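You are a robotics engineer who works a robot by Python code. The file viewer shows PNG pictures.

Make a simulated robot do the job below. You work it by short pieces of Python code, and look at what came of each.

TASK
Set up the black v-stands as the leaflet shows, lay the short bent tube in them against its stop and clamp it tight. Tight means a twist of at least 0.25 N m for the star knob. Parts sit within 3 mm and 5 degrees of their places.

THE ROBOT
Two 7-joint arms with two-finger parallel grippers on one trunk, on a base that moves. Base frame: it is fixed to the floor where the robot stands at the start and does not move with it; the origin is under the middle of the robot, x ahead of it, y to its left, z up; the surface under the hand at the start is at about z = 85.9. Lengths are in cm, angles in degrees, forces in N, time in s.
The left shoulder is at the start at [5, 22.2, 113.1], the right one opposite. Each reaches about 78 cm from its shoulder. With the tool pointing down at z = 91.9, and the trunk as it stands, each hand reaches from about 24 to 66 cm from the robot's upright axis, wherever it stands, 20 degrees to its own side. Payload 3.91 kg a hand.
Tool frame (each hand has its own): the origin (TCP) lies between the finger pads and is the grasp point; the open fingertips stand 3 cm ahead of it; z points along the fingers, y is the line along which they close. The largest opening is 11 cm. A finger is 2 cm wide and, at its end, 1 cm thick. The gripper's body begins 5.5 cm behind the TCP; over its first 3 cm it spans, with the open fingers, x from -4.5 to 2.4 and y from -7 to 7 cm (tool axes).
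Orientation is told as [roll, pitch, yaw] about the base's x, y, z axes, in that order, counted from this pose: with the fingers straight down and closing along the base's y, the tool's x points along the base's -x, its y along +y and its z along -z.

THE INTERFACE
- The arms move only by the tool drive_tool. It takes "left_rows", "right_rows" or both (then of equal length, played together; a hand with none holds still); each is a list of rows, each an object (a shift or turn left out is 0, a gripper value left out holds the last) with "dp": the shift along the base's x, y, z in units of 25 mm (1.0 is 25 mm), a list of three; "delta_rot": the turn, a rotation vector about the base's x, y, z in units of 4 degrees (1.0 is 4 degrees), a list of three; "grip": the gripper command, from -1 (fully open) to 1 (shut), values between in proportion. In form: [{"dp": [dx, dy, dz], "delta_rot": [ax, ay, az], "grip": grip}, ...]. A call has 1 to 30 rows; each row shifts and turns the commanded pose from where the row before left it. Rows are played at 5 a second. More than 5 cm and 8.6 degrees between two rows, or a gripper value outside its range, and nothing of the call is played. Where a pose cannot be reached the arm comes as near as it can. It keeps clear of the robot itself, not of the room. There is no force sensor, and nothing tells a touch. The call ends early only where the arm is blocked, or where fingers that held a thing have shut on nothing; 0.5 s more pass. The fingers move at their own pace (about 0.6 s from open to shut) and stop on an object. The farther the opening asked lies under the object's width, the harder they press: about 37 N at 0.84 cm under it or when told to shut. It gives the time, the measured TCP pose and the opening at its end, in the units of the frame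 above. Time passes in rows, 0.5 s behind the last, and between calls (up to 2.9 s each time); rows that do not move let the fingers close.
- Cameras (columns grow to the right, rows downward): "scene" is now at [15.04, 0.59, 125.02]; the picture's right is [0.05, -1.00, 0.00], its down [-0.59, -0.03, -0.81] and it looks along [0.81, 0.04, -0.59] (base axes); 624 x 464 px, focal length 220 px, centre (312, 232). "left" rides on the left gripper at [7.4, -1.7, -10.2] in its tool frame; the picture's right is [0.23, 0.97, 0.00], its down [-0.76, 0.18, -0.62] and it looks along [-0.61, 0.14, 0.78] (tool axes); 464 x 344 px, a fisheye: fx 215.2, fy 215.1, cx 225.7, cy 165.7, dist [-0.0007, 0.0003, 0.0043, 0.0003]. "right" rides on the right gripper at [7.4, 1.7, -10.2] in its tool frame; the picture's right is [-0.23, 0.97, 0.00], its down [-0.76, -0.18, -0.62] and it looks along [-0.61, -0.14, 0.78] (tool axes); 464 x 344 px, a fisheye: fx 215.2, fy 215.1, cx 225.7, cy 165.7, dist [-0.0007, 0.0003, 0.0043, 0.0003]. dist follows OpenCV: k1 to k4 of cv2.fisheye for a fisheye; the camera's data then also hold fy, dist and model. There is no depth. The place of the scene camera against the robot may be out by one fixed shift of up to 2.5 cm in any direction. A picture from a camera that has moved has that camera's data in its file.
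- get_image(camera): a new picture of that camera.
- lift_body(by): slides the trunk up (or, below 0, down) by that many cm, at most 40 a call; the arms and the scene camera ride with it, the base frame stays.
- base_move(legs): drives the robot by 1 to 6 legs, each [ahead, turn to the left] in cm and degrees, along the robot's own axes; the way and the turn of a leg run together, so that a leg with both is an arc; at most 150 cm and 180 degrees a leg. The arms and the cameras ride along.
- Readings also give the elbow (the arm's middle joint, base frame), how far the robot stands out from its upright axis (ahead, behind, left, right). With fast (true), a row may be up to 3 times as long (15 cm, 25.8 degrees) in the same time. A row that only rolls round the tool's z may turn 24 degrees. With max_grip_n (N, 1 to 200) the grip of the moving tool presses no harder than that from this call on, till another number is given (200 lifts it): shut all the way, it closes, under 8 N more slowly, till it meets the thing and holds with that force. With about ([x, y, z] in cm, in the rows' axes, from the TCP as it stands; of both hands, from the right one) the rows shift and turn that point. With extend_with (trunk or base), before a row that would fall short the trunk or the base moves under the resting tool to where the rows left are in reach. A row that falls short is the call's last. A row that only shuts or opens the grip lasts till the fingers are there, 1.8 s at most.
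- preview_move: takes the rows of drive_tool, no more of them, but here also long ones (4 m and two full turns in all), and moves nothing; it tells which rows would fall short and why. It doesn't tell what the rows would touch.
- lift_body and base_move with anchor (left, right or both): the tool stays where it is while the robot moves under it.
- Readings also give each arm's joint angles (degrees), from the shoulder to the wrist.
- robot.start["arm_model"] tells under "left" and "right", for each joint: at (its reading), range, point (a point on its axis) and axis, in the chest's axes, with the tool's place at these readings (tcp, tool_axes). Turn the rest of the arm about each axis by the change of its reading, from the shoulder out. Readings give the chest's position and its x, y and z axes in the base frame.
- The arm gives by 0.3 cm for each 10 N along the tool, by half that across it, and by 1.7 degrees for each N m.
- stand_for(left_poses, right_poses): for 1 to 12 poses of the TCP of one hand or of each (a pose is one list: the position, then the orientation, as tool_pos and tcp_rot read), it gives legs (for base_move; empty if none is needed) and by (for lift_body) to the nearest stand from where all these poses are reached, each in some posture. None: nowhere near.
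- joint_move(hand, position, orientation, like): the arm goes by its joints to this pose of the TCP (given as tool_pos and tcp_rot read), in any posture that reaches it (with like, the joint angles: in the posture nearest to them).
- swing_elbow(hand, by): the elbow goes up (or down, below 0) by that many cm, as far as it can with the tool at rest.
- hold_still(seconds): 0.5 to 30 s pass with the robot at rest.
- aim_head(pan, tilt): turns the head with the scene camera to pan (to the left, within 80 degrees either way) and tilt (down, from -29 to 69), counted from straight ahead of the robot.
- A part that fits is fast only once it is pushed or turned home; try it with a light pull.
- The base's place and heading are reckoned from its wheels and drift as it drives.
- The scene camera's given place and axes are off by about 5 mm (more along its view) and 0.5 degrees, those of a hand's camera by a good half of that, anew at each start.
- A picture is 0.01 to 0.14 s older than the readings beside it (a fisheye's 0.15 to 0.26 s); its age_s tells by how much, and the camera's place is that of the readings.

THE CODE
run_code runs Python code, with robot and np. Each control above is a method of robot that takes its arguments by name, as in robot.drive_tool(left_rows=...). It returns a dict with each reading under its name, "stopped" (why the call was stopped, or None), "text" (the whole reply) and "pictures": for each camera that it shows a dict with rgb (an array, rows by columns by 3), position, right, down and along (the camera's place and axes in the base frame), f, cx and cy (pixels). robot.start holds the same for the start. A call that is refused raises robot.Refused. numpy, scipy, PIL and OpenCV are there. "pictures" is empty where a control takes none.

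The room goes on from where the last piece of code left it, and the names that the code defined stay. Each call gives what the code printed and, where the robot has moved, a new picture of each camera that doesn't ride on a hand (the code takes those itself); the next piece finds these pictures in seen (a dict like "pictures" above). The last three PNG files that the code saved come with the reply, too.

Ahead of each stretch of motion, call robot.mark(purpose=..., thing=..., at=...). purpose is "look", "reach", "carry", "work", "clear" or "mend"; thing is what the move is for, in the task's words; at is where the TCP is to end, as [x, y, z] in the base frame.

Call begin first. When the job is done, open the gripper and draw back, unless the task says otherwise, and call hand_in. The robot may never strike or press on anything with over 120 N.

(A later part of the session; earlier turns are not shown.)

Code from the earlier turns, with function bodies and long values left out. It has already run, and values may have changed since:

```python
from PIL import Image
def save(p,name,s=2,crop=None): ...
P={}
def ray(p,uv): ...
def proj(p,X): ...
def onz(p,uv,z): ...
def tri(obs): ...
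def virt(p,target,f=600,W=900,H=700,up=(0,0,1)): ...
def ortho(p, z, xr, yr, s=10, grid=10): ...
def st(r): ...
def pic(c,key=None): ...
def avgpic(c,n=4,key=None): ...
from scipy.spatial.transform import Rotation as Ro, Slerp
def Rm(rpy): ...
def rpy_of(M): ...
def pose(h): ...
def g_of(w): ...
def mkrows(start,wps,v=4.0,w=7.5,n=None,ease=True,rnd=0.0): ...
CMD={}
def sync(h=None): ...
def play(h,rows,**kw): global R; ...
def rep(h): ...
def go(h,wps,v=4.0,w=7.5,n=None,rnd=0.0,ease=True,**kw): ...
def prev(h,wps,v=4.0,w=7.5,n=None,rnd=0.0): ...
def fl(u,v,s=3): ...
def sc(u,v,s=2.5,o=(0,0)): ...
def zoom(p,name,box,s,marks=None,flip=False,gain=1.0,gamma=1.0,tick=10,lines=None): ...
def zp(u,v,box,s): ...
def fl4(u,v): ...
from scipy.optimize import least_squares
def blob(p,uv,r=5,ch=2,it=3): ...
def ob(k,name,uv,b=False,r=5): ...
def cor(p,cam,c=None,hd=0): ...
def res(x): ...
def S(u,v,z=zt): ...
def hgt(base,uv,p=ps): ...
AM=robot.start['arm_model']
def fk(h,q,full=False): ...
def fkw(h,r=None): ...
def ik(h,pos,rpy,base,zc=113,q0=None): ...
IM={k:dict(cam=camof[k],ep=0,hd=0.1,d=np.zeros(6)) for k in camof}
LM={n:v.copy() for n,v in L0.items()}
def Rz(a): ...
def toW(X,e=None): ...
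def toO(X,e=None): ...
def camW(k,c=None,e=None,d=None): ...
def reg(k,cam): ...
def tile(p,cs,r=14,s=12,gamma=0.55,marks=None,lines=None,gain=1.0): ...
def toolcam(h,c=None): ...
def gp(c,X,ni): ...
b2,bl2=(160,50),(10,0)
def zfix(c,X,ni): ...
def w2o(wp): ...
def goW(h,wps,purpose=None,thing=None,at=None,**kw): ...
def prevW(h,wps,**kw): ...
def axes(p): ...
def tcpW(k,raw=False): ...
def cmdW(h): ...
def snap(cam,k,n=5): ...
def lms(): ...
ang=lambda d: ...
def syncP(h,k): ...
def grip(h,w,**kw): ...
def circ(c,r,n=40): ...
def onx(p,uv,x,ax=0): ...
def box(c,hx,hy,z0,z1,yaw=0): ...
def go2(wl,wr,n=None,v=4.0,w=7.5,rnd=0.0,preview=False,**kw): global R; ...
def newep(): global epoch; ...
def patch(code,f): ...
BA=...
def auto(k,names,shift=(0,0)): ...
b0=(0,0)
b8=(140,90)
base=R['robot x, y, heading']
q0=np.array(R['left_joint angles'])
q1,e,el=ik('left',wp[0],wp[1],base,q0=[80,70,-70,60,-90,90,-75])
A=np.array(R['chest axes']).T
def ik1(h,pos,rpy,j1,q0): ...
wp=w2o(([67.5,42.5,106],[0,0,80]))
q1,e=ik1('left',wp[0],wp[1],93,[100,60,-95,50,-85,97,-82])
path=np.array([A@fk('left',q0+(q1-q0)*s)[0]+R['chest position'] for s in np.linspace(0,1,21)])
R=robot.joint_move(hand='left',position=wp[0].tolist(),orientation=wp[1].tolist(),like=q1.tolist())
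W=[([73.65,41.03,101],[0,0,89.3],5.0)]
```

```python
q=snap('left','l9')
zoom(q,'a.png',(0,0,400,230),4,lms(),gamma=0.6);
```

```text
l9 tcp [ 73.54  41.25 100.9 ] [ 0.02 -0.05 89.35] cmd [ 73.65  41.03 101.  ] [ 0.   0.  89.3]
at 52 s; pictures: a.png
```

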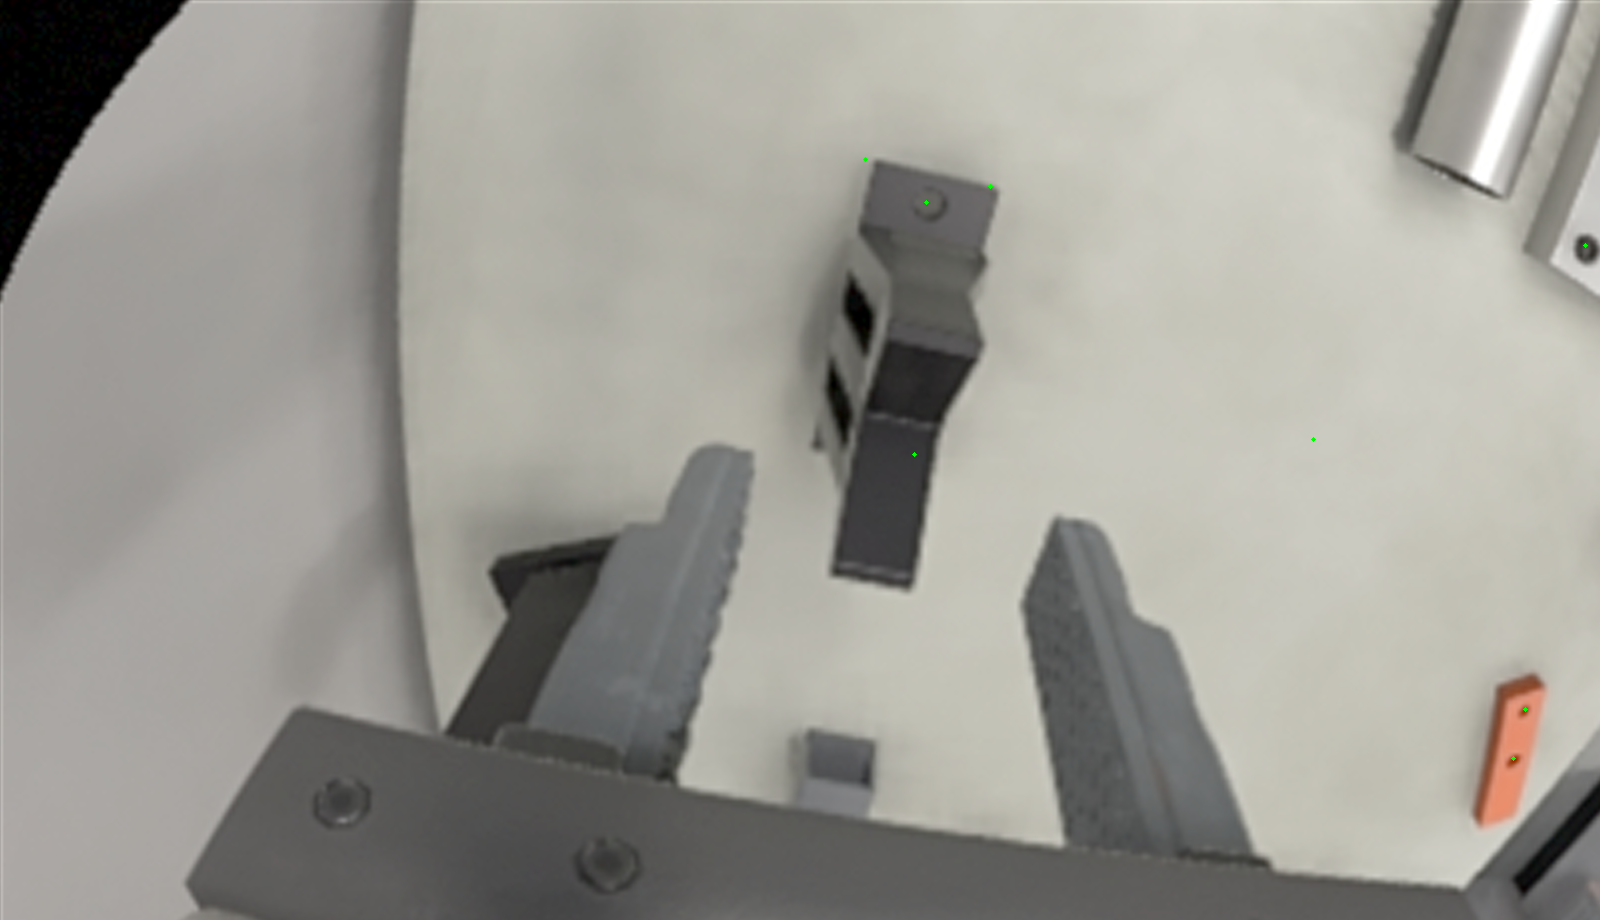

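```python
ob('l9','sBL',zp(1586,248,b0,4),True,4)
for n,uv in dict(st1e=(1524,711),st1h=(1512,761),Bh1=(929,204),Bf1=(874,160)).items(): ob('l9',n,zp(*uv,b0,4))
BA(); q=camW('l9')
Z=lambda *a: [zp(u,v,b0,4) for u,v in a]
F=onz(q,Z((874,160),(999,190),(929,204),(812,447)),85.7); print(F,np.linalg.norm(F[0]-F[1]))
for z in (95.4,95.7,96):
    C4=onz(q,Z((984,342),(889,320),(913,591),(830,577)),z); print(z,C4.mean(0),ang(C4[2]+C4[3]-C4[0]-C4[1]),np.linalg.norm(C4[0]-C4[1]),np.linalg.norm(C4[0]-C4[2]),C4[0])
print(onx(q,Z((861,227),(986,258),(890,280),(968,298),(889,320),(984,342)),38.3,1))
print(tcpW('l9')[0])
```

```text
cost 44.4 355 {'scene': array([ 0.48, -0.29,  0.56, -0.42, -0.22, -0.03, -0.81,  0.22, -0.8 ]), 'left': array([ 0.05, -0.03,  0.51,  0.02,  0.3 , -0.04]), 'right': array([0.17, 0.05, 0.52, 0.08, 0.18, 0.08])} EP [ 0.55  0.57 -0.02] d l9 [ 0.03 -0.01  0.01 -0.   -0.02  0.13] zplate 86.71
[[75.31 36.42 85.7 ]
 [71.73 36.46 85.7 ]
 [73.53 37.35 85.7 ]
 [75.33 45.62 85.7 ]] 3.5715922277564753
95.4 [73.46 41.19 95.4 ] 89.8645049411554 1.7718629369225078 5.642721365482804 [72.57 38.36 95.4 ]
95.7 [73.49 41.05 95.7 ] 89.86450494115535 1.7370403153900171 5.531824328003849 [72.62 38.28 95.7 ]
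96 [73.53 40.91 96.  ] 89.86450494115537 1.70221769385754 5.420927290524894 [72.67 38.2  96.  ]
[[75.24 38.3  86.45]
 [71.75 38.3  86.96]
 [74.37 38.3  92.35]
 [72.67 38.3  92.41]
 [74.35 38.3  95.57]
 [72.61 38.3  95.62]]
[ 73.57  41.24 100.91]
at 52 s; pictures: none, as the robot has not moved
```

```python
syncP('left','l9')
goW('left',[([73.52,41.04,95.25],[0,0,89.8],3.6)],v=2.5)
grip('left',0)
q=snap('left','l10')
zoom(q,'a.png',(100,0,400,230),4,None,gamma=0.6);
```

```text
t 53.5 left [73.05, 40.15, 95.26] [0.1, 0.0, 89.5] open 3.61 err [ 0.09 -0.33  0.01] q [82.8, 58.0, -72.0, 49.4, -100.7, 96.6, -80.9] trunk [-37.3, 11.0]
t 54.1 left [73.0, 40.26, 95.25] [0.1, 0.0, 89.5] open 1.8 err [ 0.04 -0.22  0.  ] q [82.8, 58.0, -72.0, 49.3, -100.7, 96.7, -80.8] trunk [-37.3, 11.0]
l10 tcp [73.57 40.88 95.27] [ 0.25 -0.07 89.64] cmd [73.52 41.04 95.25] [ 0.   0.  89.8]
at 54 s; pictures: scene, a.png
```

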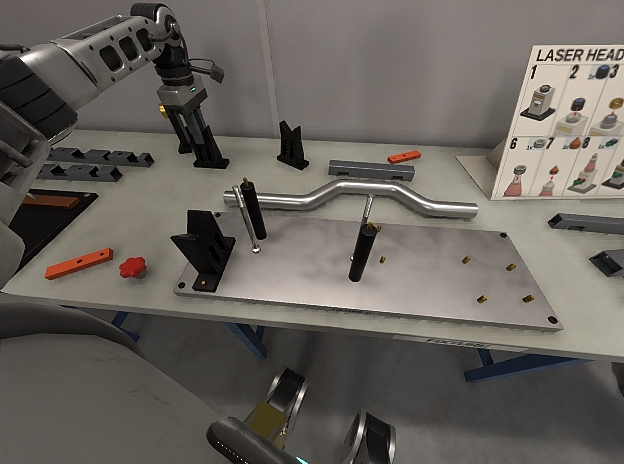

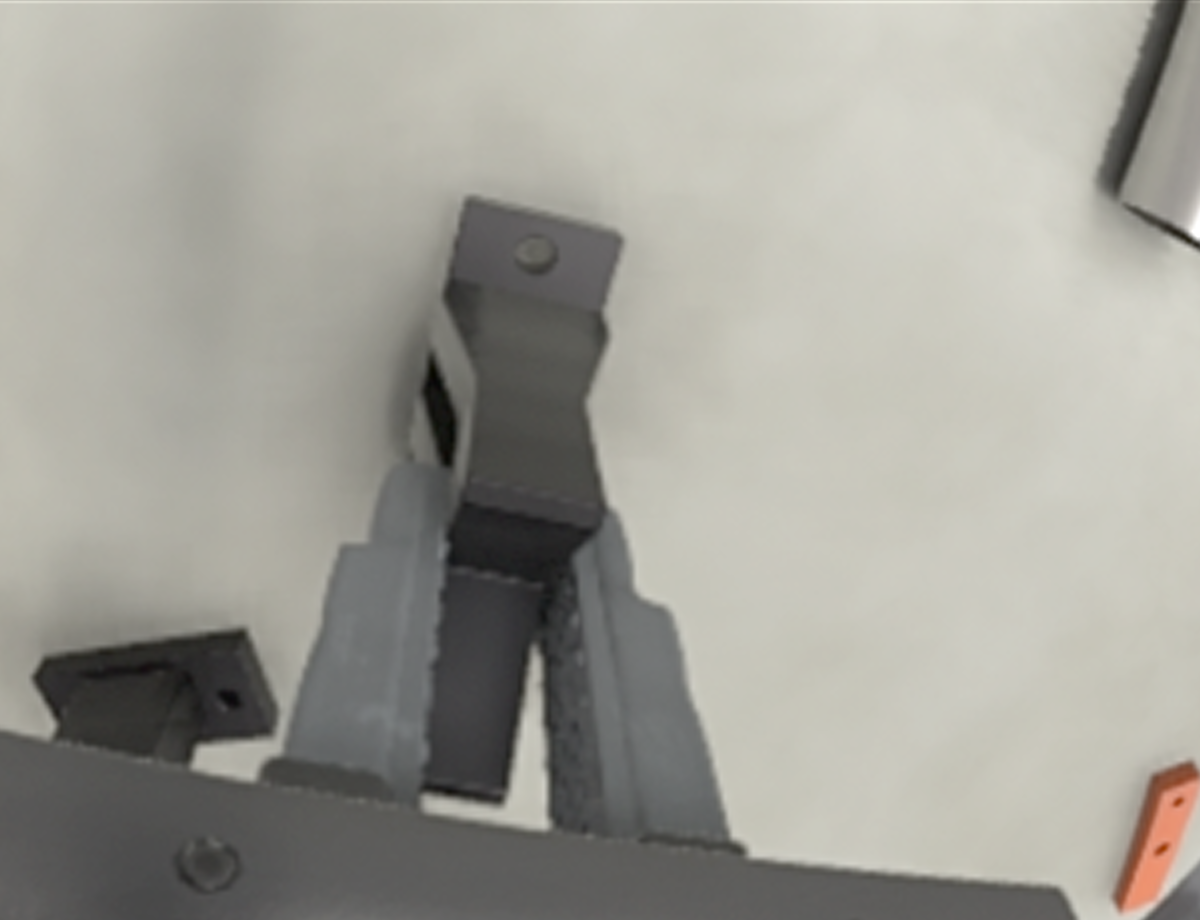

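```python
tc=toolcam('left'); b10=(100,0)
F=onz(tc,[zp(467,196,b10,4),zp(625,236,b10,4),zp(536,255,b10,4)],95.26-85.7); print(F)
W=[([73,40.5,101.8],[0,0,88]),([53,-2.8,102],[0,0,2]),([47.7,-3.65,101],[0,0,0]),([47.7,-3.65,99.4],[0,0,0])]
if prevW('left',W,v=3.6,rnd=0.7).startswith('every'): goW('left',W,'carry','second black v-stand',at=[47.7,-3.65,97.1],v=3.6,rnd=0.7)
print(R['left_elbow'])
```

```text
[[ 4.5  -1.7   9.56]
 [ 4.46  1.86  9.56]
 [ 3.52  0.08  9.56]]
19 rows: every row is in reach
t 58.3 left [47.46, -4.42, 99.19] [-0.2, 0.3, -0.1] open 1.8 err [ 0.3  -0.2  -0.21] q [90.7, 19.5, -80.9, 98.3, -87.9, 99.0, -81.4] trunk [-37.3, 11.0]
[49.68, 24.06, 113.76]
at 58 s; pictures: scene
```

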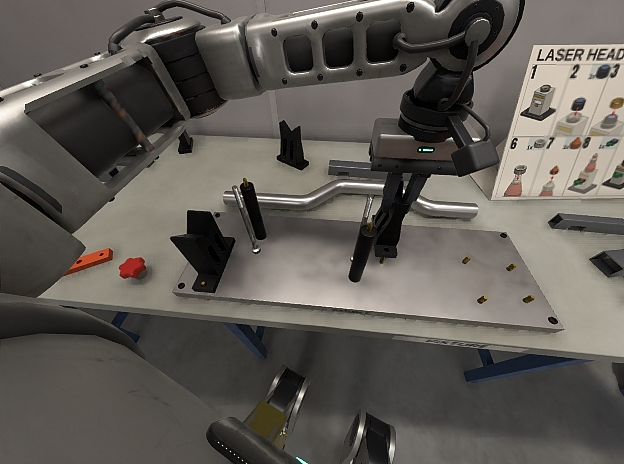

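```python
q=snap('left','l11'); qs=snap('scene','s11')
zoom(q,'a.png',(0,0,400,230),4,lms(),gamma=0.6);
zoom(qs,'b.png',(320,140,460,290),7,lms(),gamma=0.6);
```

```text
l11 tcp [48.21 -3.9  99.19] [-0.07  0.1  -0.03] cmd [47.7  -3.65 99.4 ] [0. 0. 0.]
at 58 s; pictures: a.png, b.png
```

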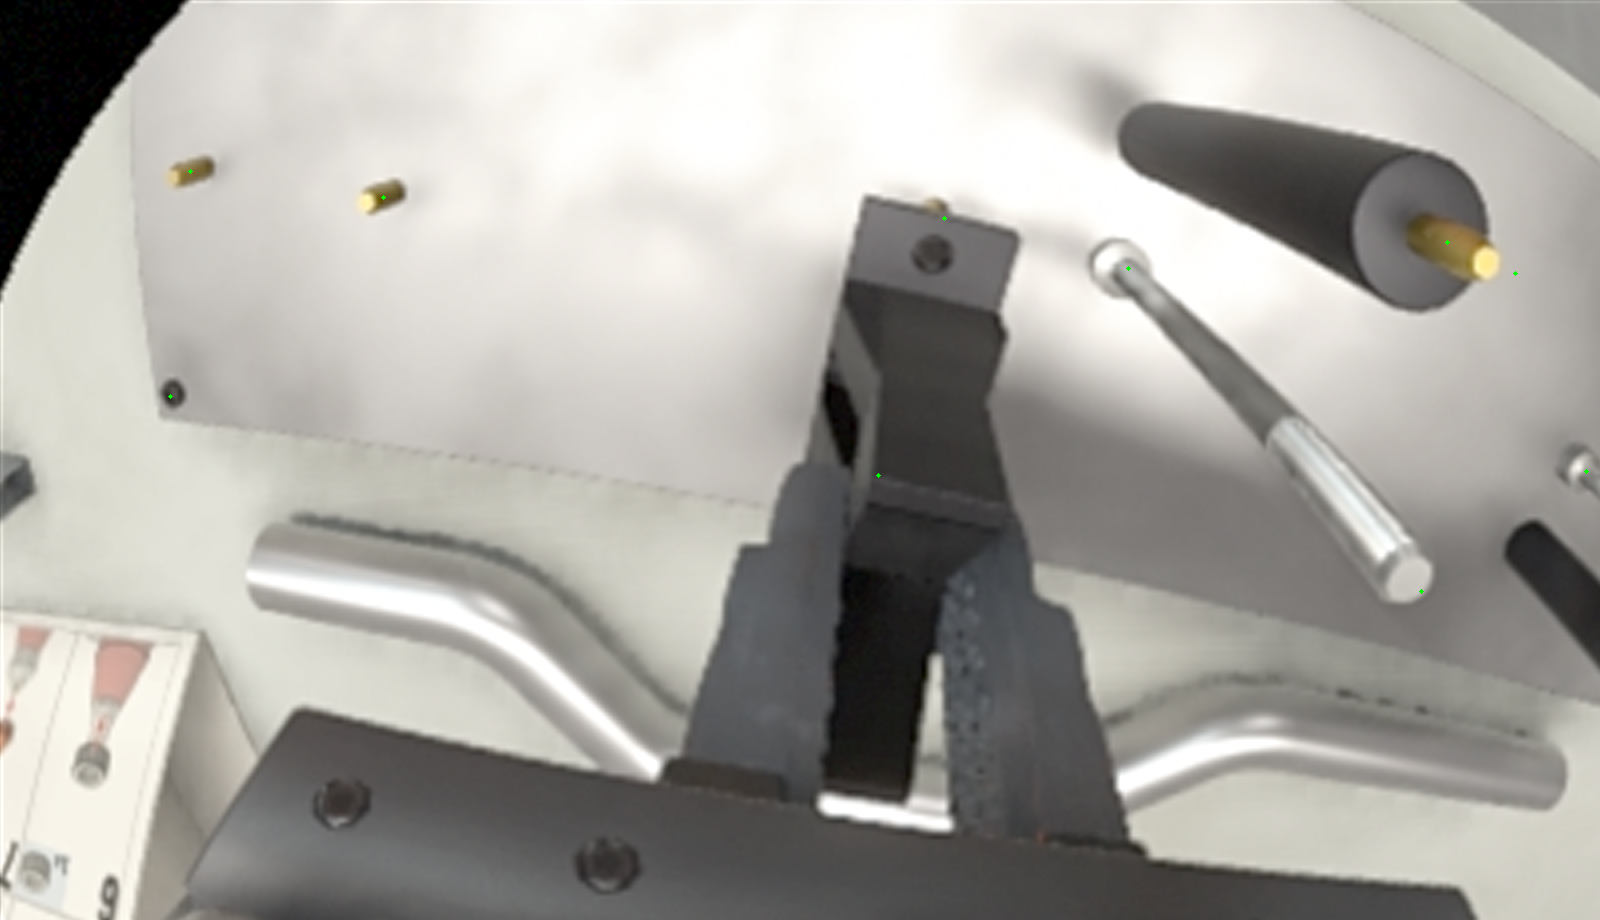

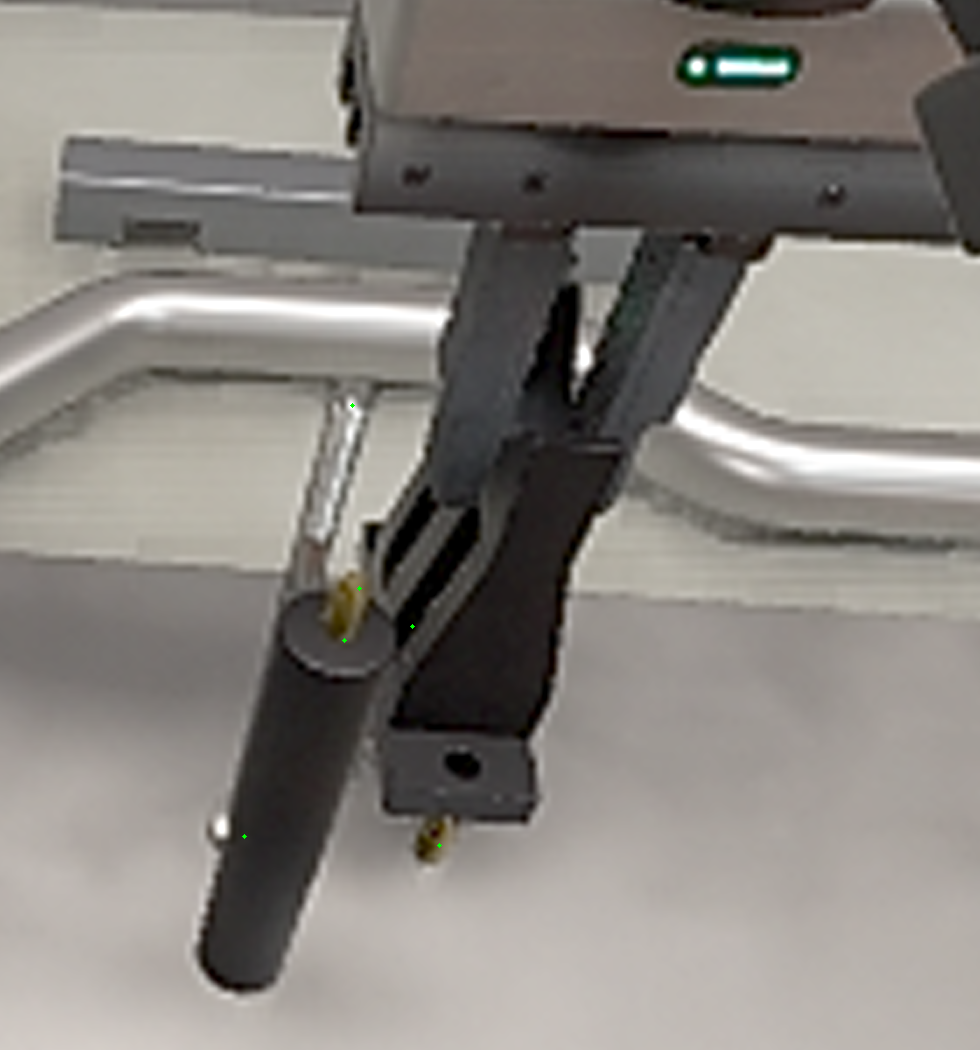

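```python
VERT=[('stud1b','stud1t'),('stud2b','stud2t'),('post1t','heel1t'),('post2t','heel2t'),('p1n','tp1'),('p3f','tp3f'),('p4f','tp4f'),('p2n','tp2n'),('p3n','tp3n'),('p4n','tp4n')]
SAMEZ=[('stud1t','stud2t'),('post1t','post2t'),('heel1t','heel2t'),('tp3f','tp4f'),('tp3f','tp1'),('tp3f','tp2n'),('tp3f','tp3n'),('tp3f','tp4n'),('stud1b','stud2b')]
def vp(c,X,ni):
    r=[(X[ni[a]]-X[ni[b]])[:2]/0.02 for a,b in VERT if a in ni and b in ni]
    r+=[[(X[ni[a]]-X[ni[b]])[2]/0.03] for a,b in SAMEZ if a in ni and b in ni]
    return np.concatenate(r)
XPRI=[gp,vp]
auto('l11',['sBR','p3f','p4f'])
for n,uv in dict(stud2t=(1408,576),heel2t=(1485,263),post2t=(1421,232),stud2b=(1120,267),stud1b=(1580,467),tp3f=(367,202),tp4f=(174,178)).items(): ob('l11',n,zp(*uv,b0,4))
auto('s11',['sFL','sBR','sFR','p3n','p3f','p4n','p4f'],(-1,0))
b11=(320,140)
for n,uv in dict(stud2t=(349,402),heel2t=(350,581),post2t=(338,634)).items(): ob('s11',n,zp(*uv,b11,7))
BA(); T,M=tcpW('l11'); tc=toolcam('left'); print(IM['l11']['d'])
F=onz(tc,Z((864,195),(1021,234),(932,254)),9.56); print(F)
C4=onz(tc,Z((1007,500),(866,472),(905,803),(822,793)),-0.4); print(C4, ang(C4[0]+C4[1]-C4[2]-C4[3]))
H=T+M@F[2]; print(T,rpy_of(M),'hole',H,'pin',LM['p2n'],LM['p2f'],onz(camW('l11'),Z((935,209)),86.7),onz(camW('s11'),[zp(462,765,b11,7)],H[2]),onz(camW('s11'),[zp(429,850,b11,7)],86.7))
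for n in ['stud1t','heel1t','post1t','stud2t','heel2t','post2t','tp3f']: print(n,LM[n])
```

```text
sBR [ 0.6 -0.9]; p3f [ 0.3 -0.5]; p4f [ 0.7 -0.2]; 
sFL [-0.6 -0.8]; sBR [-0.9 -0.9]; sFR [-1.4 -1.3]; p3n [-1.2 -1.1]; p3f [-1. -1.]; p4n [-1.2 -1.2]; p4f [-1.3 -1.1]; 
cost 56.0 405 {'scene': array([ 0.5 , -0.14,  0.53, -0.43, -0.27, -0.04, -0.69,  0.18, -0.74]), 'left': array([ 0.05, -0.04,  0.52, -0.02,  0.28, -0.06]), 'right': array([0.17, 0.04, 0.53, 0.04, 0.2 , 0.08])} EP [ 0.56  0.66 -0.04] d s11 [-0.03 -0.11 -0.02  0.01  0.1  -0.06] zplate 86.65
[-0.01  0.13  0.22 -0.07 -0.07 -0.01]
[[ 4.5  -1.77  9.56]
 [ 4.47  1.76  9.56]
 [ 3.51 -0.02  9.56]]
[[ 2.64  0.81 -0.4 ]
 [ 2.61 -0.95 -0.4 ]
 [-2.94  0.85 -0.4 ]
 [-3.02 -0.49 -0.4 ]] -2.589131225133133
[48.23 -3.7  99.42] [-0.14  0.03 -0.06] hole [44.71 -3.74 89.86] pin [44.19 -3.63 87.11] [51.63 -3.63 87.12] [[44.1 -3.7 86.7]] [[44.63 -3.69 89.86]] [[44.12 -3.59 86.7 ]]
stud1t [ 44.49  19.96 101.79]
heel1t [ 48.07  19.95 100.5 ]
post1t [48.08 19.96 99.12]
stud2t [ 44.27   1.42 101.79]
heel2t [ 40.68   1.41 100.52]
post2t [40.67  1.4  99.1 ]
Traceback (most recent call last):
  File "code48", line 18, in <module>
    for n in ['stud1t','heel1t','post1t','stud2t','heel2t','post2t','tp3f']: print(n,LM[n])
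                                                                                     ~~^^^
KeyError: 'tp3f'
at 58 s; pictures: none, as the robot has not moved
```

```python
def nudge(h,d,dr=(0,0,0),w=None,v=0.6,**kw):
    T,r=cmdW(h); return goW(h,[(T+d,r+dr,w)],v=v,**kw)
syncP('left','l11')
nudge('left',[-0.53,0.09,-0.3],v=0.35)
q=snap('left','l12')
auto('l12',['sBR','p3f','p4f']); 
zoom(q,'a.png',(0,0,400,230),4,None,gamma=0.6);
```

```text
t 59.2 left [46.85, -4.39, 98.96] [-0.1, 0.3, 0.0] open 1.8 err [-0.28 -0.13 -0.16] q [90.4, 19.4, -81.0, 99.7, -87.9, 98.8, -79.9] trunk [-37.3, 11.0]
l12 tcp [47.46 -3.65 98.94] [-0.04  0.15 -0.09] cmd [47.7  -3.61 99.12] [-0.14  0.03 -0.06]
sBR [ 0.1 -1.7]; p3f [ 0.7 -2. ]; p4f [ 0.6 -2. ];
at 59 s; pictures: scene, a.png
```

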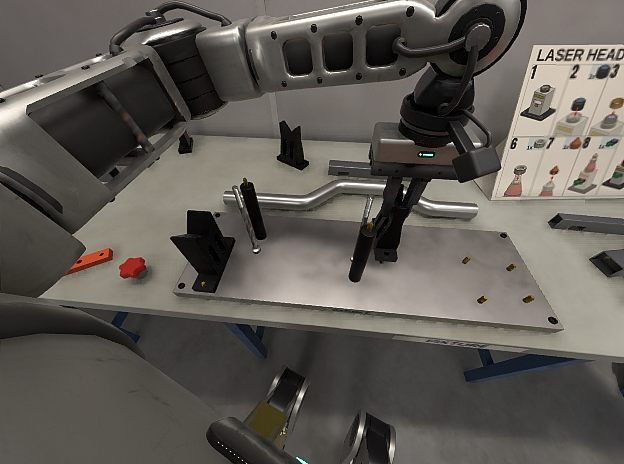

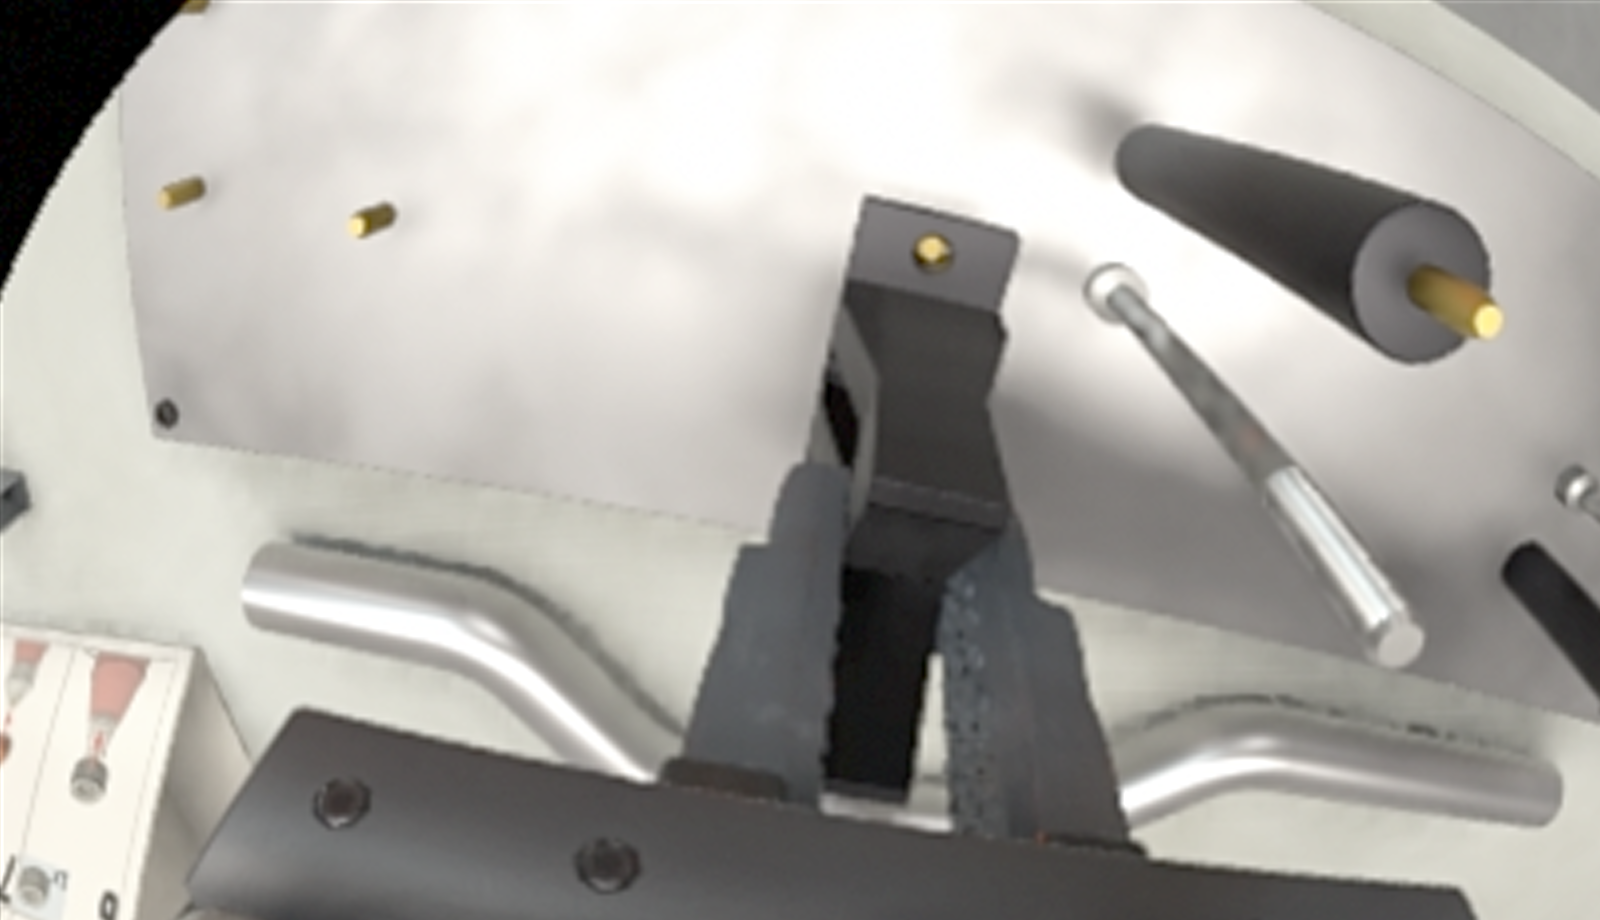

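```python
for n,uv in dict(stud2t=(1399,643),heel2t=(1488,321),post2t=(1422,284),stud2b=(1115,292),stud1b=(1577,488)).items(): ob('l12',n,zp(*uv,b0,4))
BA(); T,M=tcpW('l12'); H=T+M@F[2]; tip=onz(camW('l12'),Z((931,248)),88.25)[0]
print(T,rpy_of(M),H,tip,LM['p2n'])
d=0.5*(tip+LM['p2n'])-H; d[2]=0; print(d)
if np.linalg.norm(d)<0.25:
    syncP('left','l12')
    goW('left',[(T+d+[0,0,-0.3],[0,0,0]),(T+d+[0,0,-2.25],[0,0,0])],v=0.5)
    q=snap('left','l13'); qs=snap('scene','s13')
    zoom(q,'a.png',(100,0,400,230),3.5,None,gamma=0.6);
    auto('s13',['sFL','sBR','sFR','p3n','p3f','p4n','p4f'],(-1,0)); BA()
    zoom(camW('s13'),'b.png',(340,180,430,290),9,None,gamma=0.55,lines=box((47.91,-3.63),4.62,1.8,86.62,87.55));
```

```text
cost 58.5 421 {'scene': array([ 0.47, -0.15,  0.53, -0.43, -0.26, -0.02, -0.7 ,  0.16, -0.74]), 'left': array([ 0.05, -0.04,  0.52, -0.02,  0.27, -0.06]), 'right': array([0.17, 0.04, 0.53, 0.05, 0.19, 0.08])} EP [0.6  0.65 0.  ] d l12 [ 0.09 -0.02  0.   -0.06 -0.1   0.08] zplate 86.65
[47.61 -3.68 98.95] [-0.11  0.05  0.03] [44.09 -3.72 89.4 ] [44.16 -3.68 88.25] [44.18 -3.62 87.11]
[0.08 0.06 0.  ]
t 60.6 left [46.72, -4.27, 98.65] [-0.1, -0.1, 0.0] open 1.8 err [-0.36 -0.01  1.95] q [89.9, 19.5, -81.3, 99.8, -88.6, 98.5, -80.0] trunk [-37.3, 11.0]
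l13 tcp [47.52 -3.57 98.7 ] [-0.14 -0.19  0.03] cmd [47.69 -3.62 96.7 ] [0. 0. 0.]
sFL [-0.4 -0.7]; sBR [-0.9 -0.9]; sFR [-1.2 -1.2]; p3n [-0.9 -1. ]; p3f [-0.7 -0.9]; p4n [-0.9 -1.1]; p4f [-0.9 -0.9]; 
cost 59.0 435 {'scene': array([ 0.45, -0.14,  0.52, -0.44, -0.25, -0.01, -0.7 ,  0.14, -0.74]), 'left': array([ 0.05, -0.04,  0.52, -0.02,  0.27, -0.06]), 'right': array([0.17, 0.04, 0.53, 0.05, 0.19, 0.08])} EP [ 0.59  0.64 -0.01] d s13 [-0.04 -0.02 -0.01 -0.05  0.09 -0.07] zplate 86.66
at 61 s; pictures: scene, a.png, b.png
```

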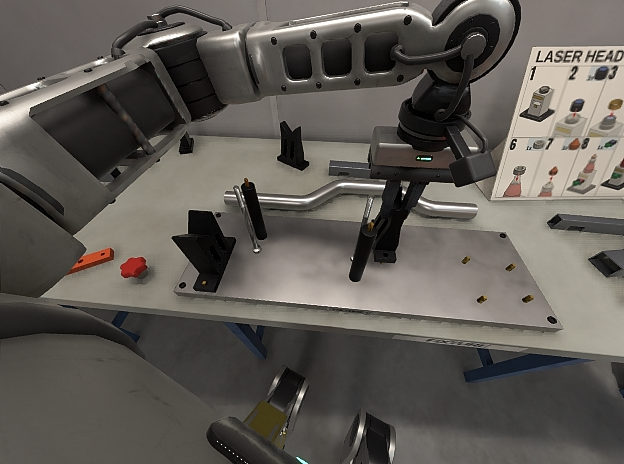

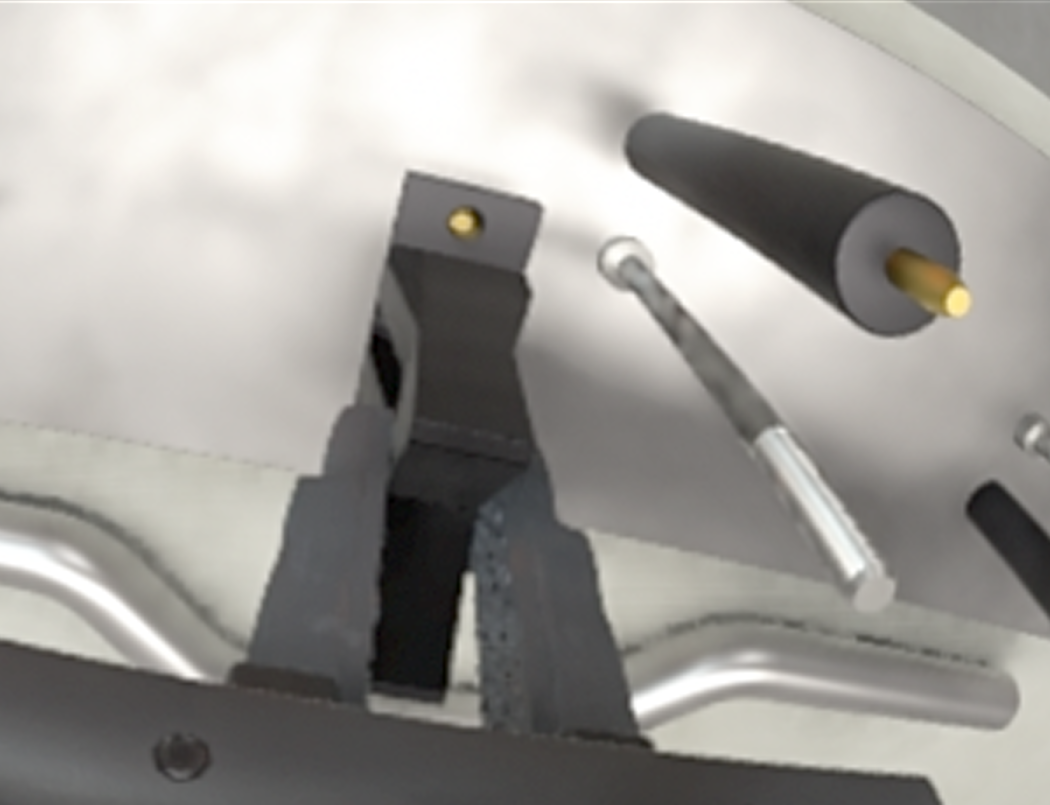

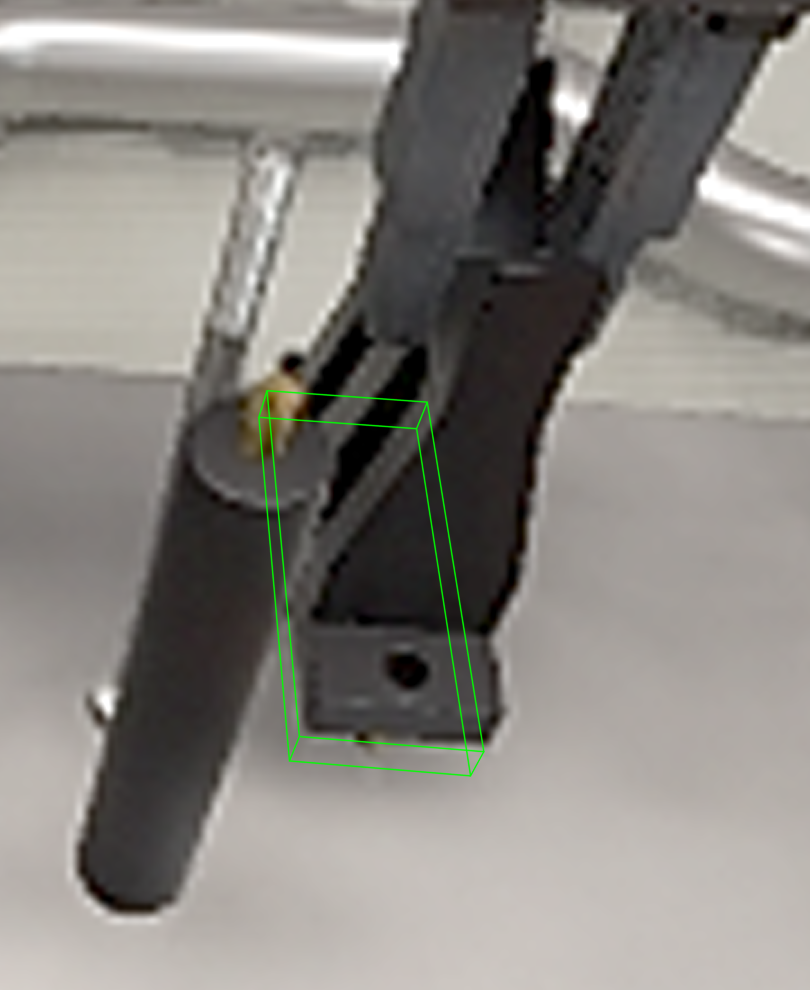

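```python
auto('l13',['sBR','p3f','p4f'])
for n,uv in dict(stud2t=(873,591),heel2t=(958,301),post2t=(898,264),stud2b=(625,263),stud1b=(1031,435)).items(): ob('l13',n,zp(*uv,b10,3.5))
BA(); T,M=tcpW('l13'); tc=toolcam('left')
F2=onz(tc,[zp(*a,b10,3.5) for a in [(407,171),(545,205),(466,222)]],9.56); print(F2)
H=T+M@F2[2]; print(T,rpy_of(M),H,onz(camW('l13'),[zp(463,220,b10,3.5)],88.2),LM['p2n'],LM['p2f'])
ims=[zoom(camW(k),None,(208,42,260,84),12,None,gamma=0.7) for k in ['l12','l13']]
ims2=[zoom(camW('l12'),None,(68,35,120,77),12,None,gamma=0.9),zoom(camW('l6'),None,(210,32,262,74),12,None,gamma=0.6)]
Image.fromarray(np.vstack([np.hstack(ims),np.hstack(ims2)])).save('a.png')
zoom(P['l13'],'b.png',(180,100,280,215),9,None,gamma=0.45);
```

```text
sBR [-0.2  0.8]; p3f [-0.2  1. ]; p4f [-0.2  0.9]; 
cost 60.7 451 {'scene': array([ 0.47, -0.15,  0.52, -0.44, -0.25, -0.02, -0.69,  0.16, -0.75]), 'left': array([ 0.05, -0.04,  0.52, -0.01,  0.28, -0.06]), 'right': array([0.17, 0.04, 0.53, 0.05, 0.2 , 0.08])} EP [ 0.57  0.64 -0.01] d s13 [-0.03 -0.02 -0.01 -0.04  0.08 -0.07] zplate 86.68
[[ 4.5  -1.75  9.56]
 [ 4.48  1.8   9.56]
 [ 3.52 -0.01  9.56]]
[47.42 -3.58 98.62] [-0.17 -0.1   0.07] [43.91 -3.62 89.06] [[44.03 -3.64 88.2 ]] [44.17 -3.62 87.14] [51.6  -3.62 87.14]
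at 61 s; pictures: a.png, b.png
```

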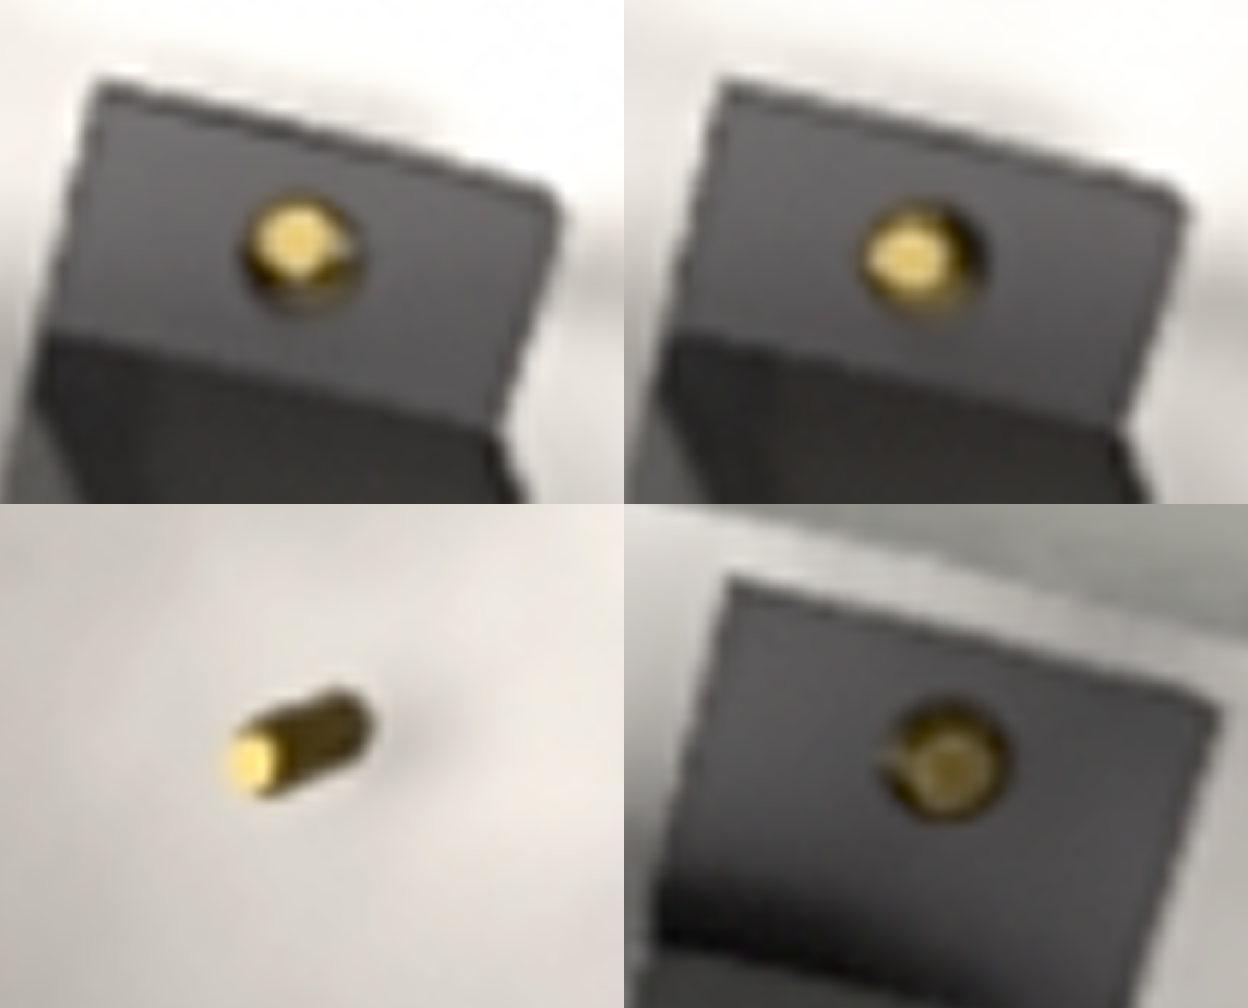

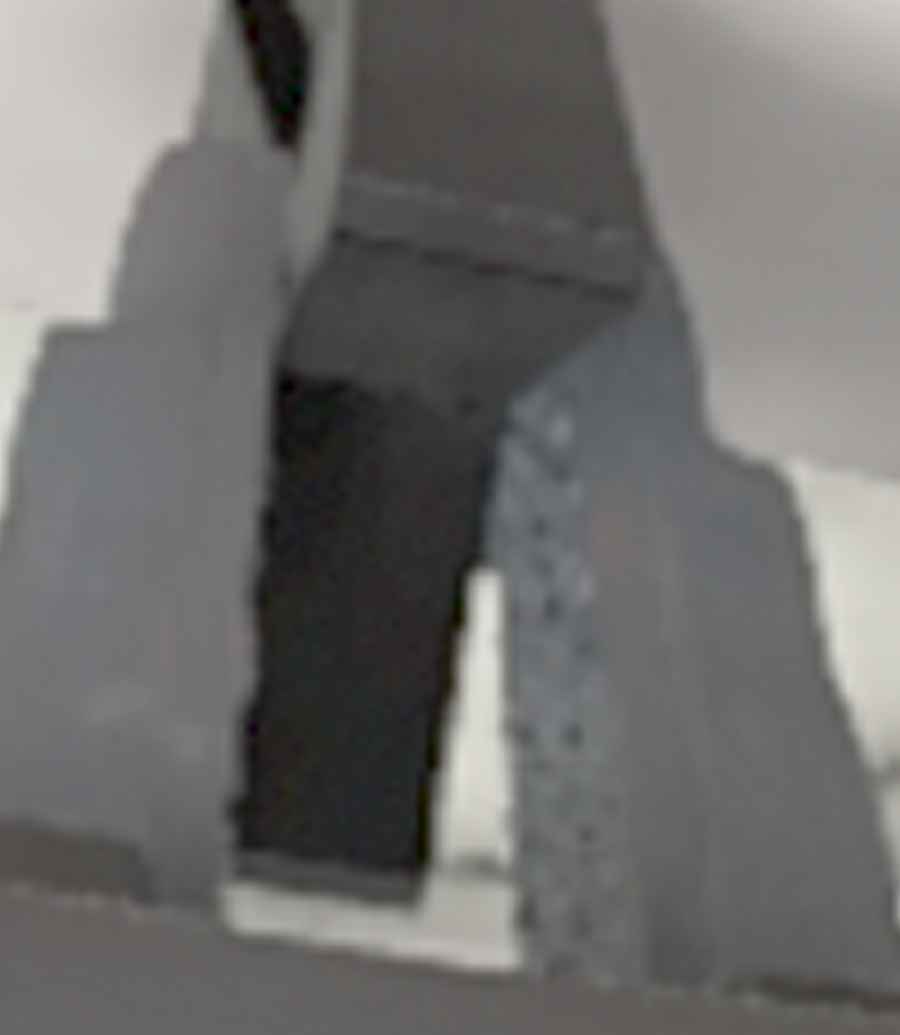

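```python
T,r=cmdW('left')
goW('left',[(T+[0.03,0,1.65],r),(T+[0.2,0,1.6],r)],'mend','second black v-stand',at=[47.7,-3.62,97.1],v=0.4)
q=snap('left','l14')
zoom(q,'a.png',(180,30,400,190),4,None,gamma=0.7);
```

```text
t 62.4 left [46.99, -4.31, 98.36] [-0.1, 0.2, 0.0] open 1.8 err [-0.29 -0.05  0.06] q [89.8, 19.8, -81.4, 99.6, -88.6, 98.3, -80.4] trunk [-37.3, 11.0]
l14 tcp [47.64 -3.62 98.32] [-0.13  0.22  0.01] cmd [47.85 -3.63 98.3 ] [ 0.    0.   -0.01]
at 62 s; pictures: scene, a.png
```

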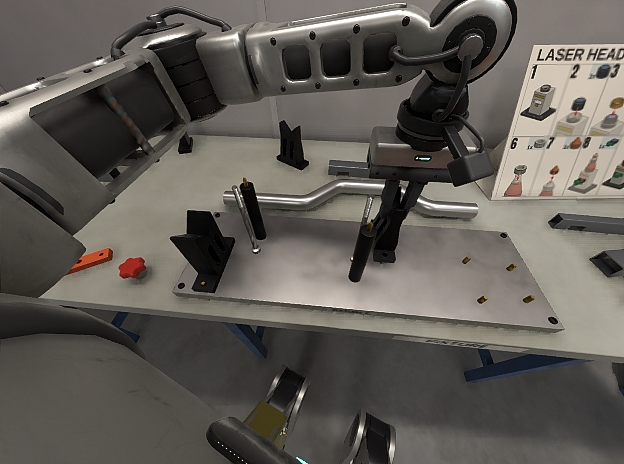

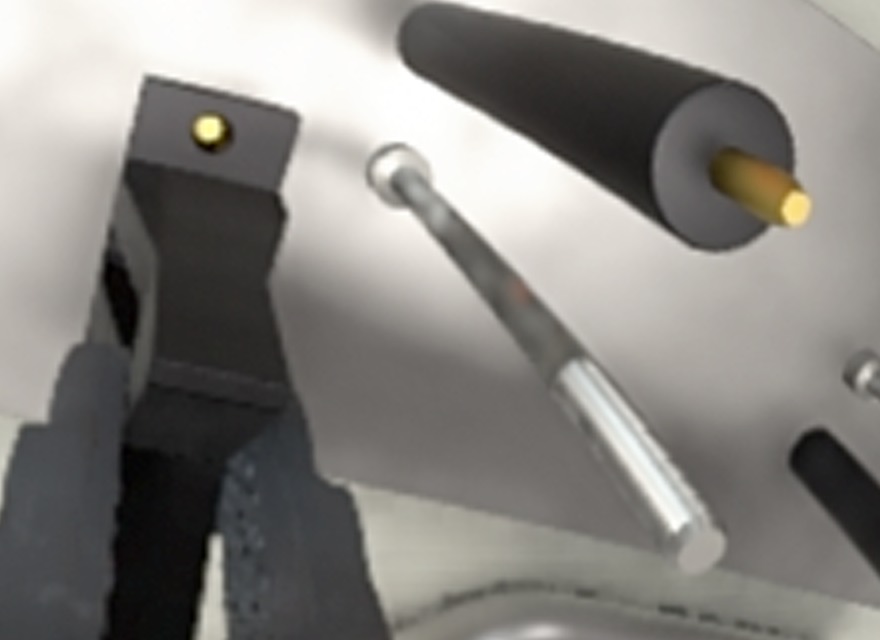

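```python
def lag(h): return pose(h)[0][2]-CMD[h][0][2]
def lower(h,zs,maxlag=0.4,v=0.45):
    for z in zs:
        T,r=cmdW(h); goW(h,[([T[0],T[1],z],r)],v=v,ease=False)
        if lag(h)>maxlag: return False
    return True
robot.mark(purpose='carry',thing='second black v-stand',at=[47,-4.3,97.1])
lower('left',[97.5,96.75])
q=snap('left','l15'); qs=snap('scene','s15')
zoom(q,'a.png',(180,30,400,190),4,None,gamma=0.7);
auto('s15',['sFL','sBR','sFR','p3n','p3f','p4n','p4f'],(-1,0)); BA()
zoom(camW('s15'),'b.png',(340,180,430,290),9,None,gamma=0.55,lines=box((47.89,-3.62),4.62,1.8,86.62,87.55));
```

```text
t 63.2 left [47.09, -4.33, 97.66] [0.0, 0.1, 0.0] open 1.8 err [-0.19 -0.07  0.16] q [89.1, 19.8, -82.0, 99.7, -89.4, 97.6, -80.5] trunk [-37.3, 11.0]
t 63.8 left [47.02, -4.35, 97.04] [-0.2, 0.0, 0.0] open 1.8 err [-0.26 -0.09  0.29] q [88.5, 20.0, -82.4, 100.2, -90.2, 97.0, -80.3] trunk [-37.3, 11.0]
l15 tcp [47.88 -3.63 97.13] [-0.23 -0.07  0.03] cmd [47.85 -3.63 96.75] [ 0.    0.   -0.01]
sFL [-0.4 -0.4]; sBR [-0.4 -0.6]; sFR [-0.7 -0.9]; p3n [-0.6 -0.7]; p3f [-0.6 -0.7]; p4n [-0.6 -0.9]; p4f [-0.6 -0.7]; 
cost 61.0 465 {'scene': array([ 0.47, -0.14,  0.52, -0.45, -0.25, -0.01, -0.68,  0.15, -0.74]), 'left': array([ 0.05, -0.04,  0.52, -0.01,  0.28, -0.06]), 'right': array([0.17, 0.04, 0.53, 0.06, 0.2 , 0.08])} EP [ 0.57  0.63 -0.01] d s15 [-0.01 -0.02 -0.02 -0.02  0.07 -0.06] zplate 86.68
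at 64 s; pictures: scene, a.png, b.png
```

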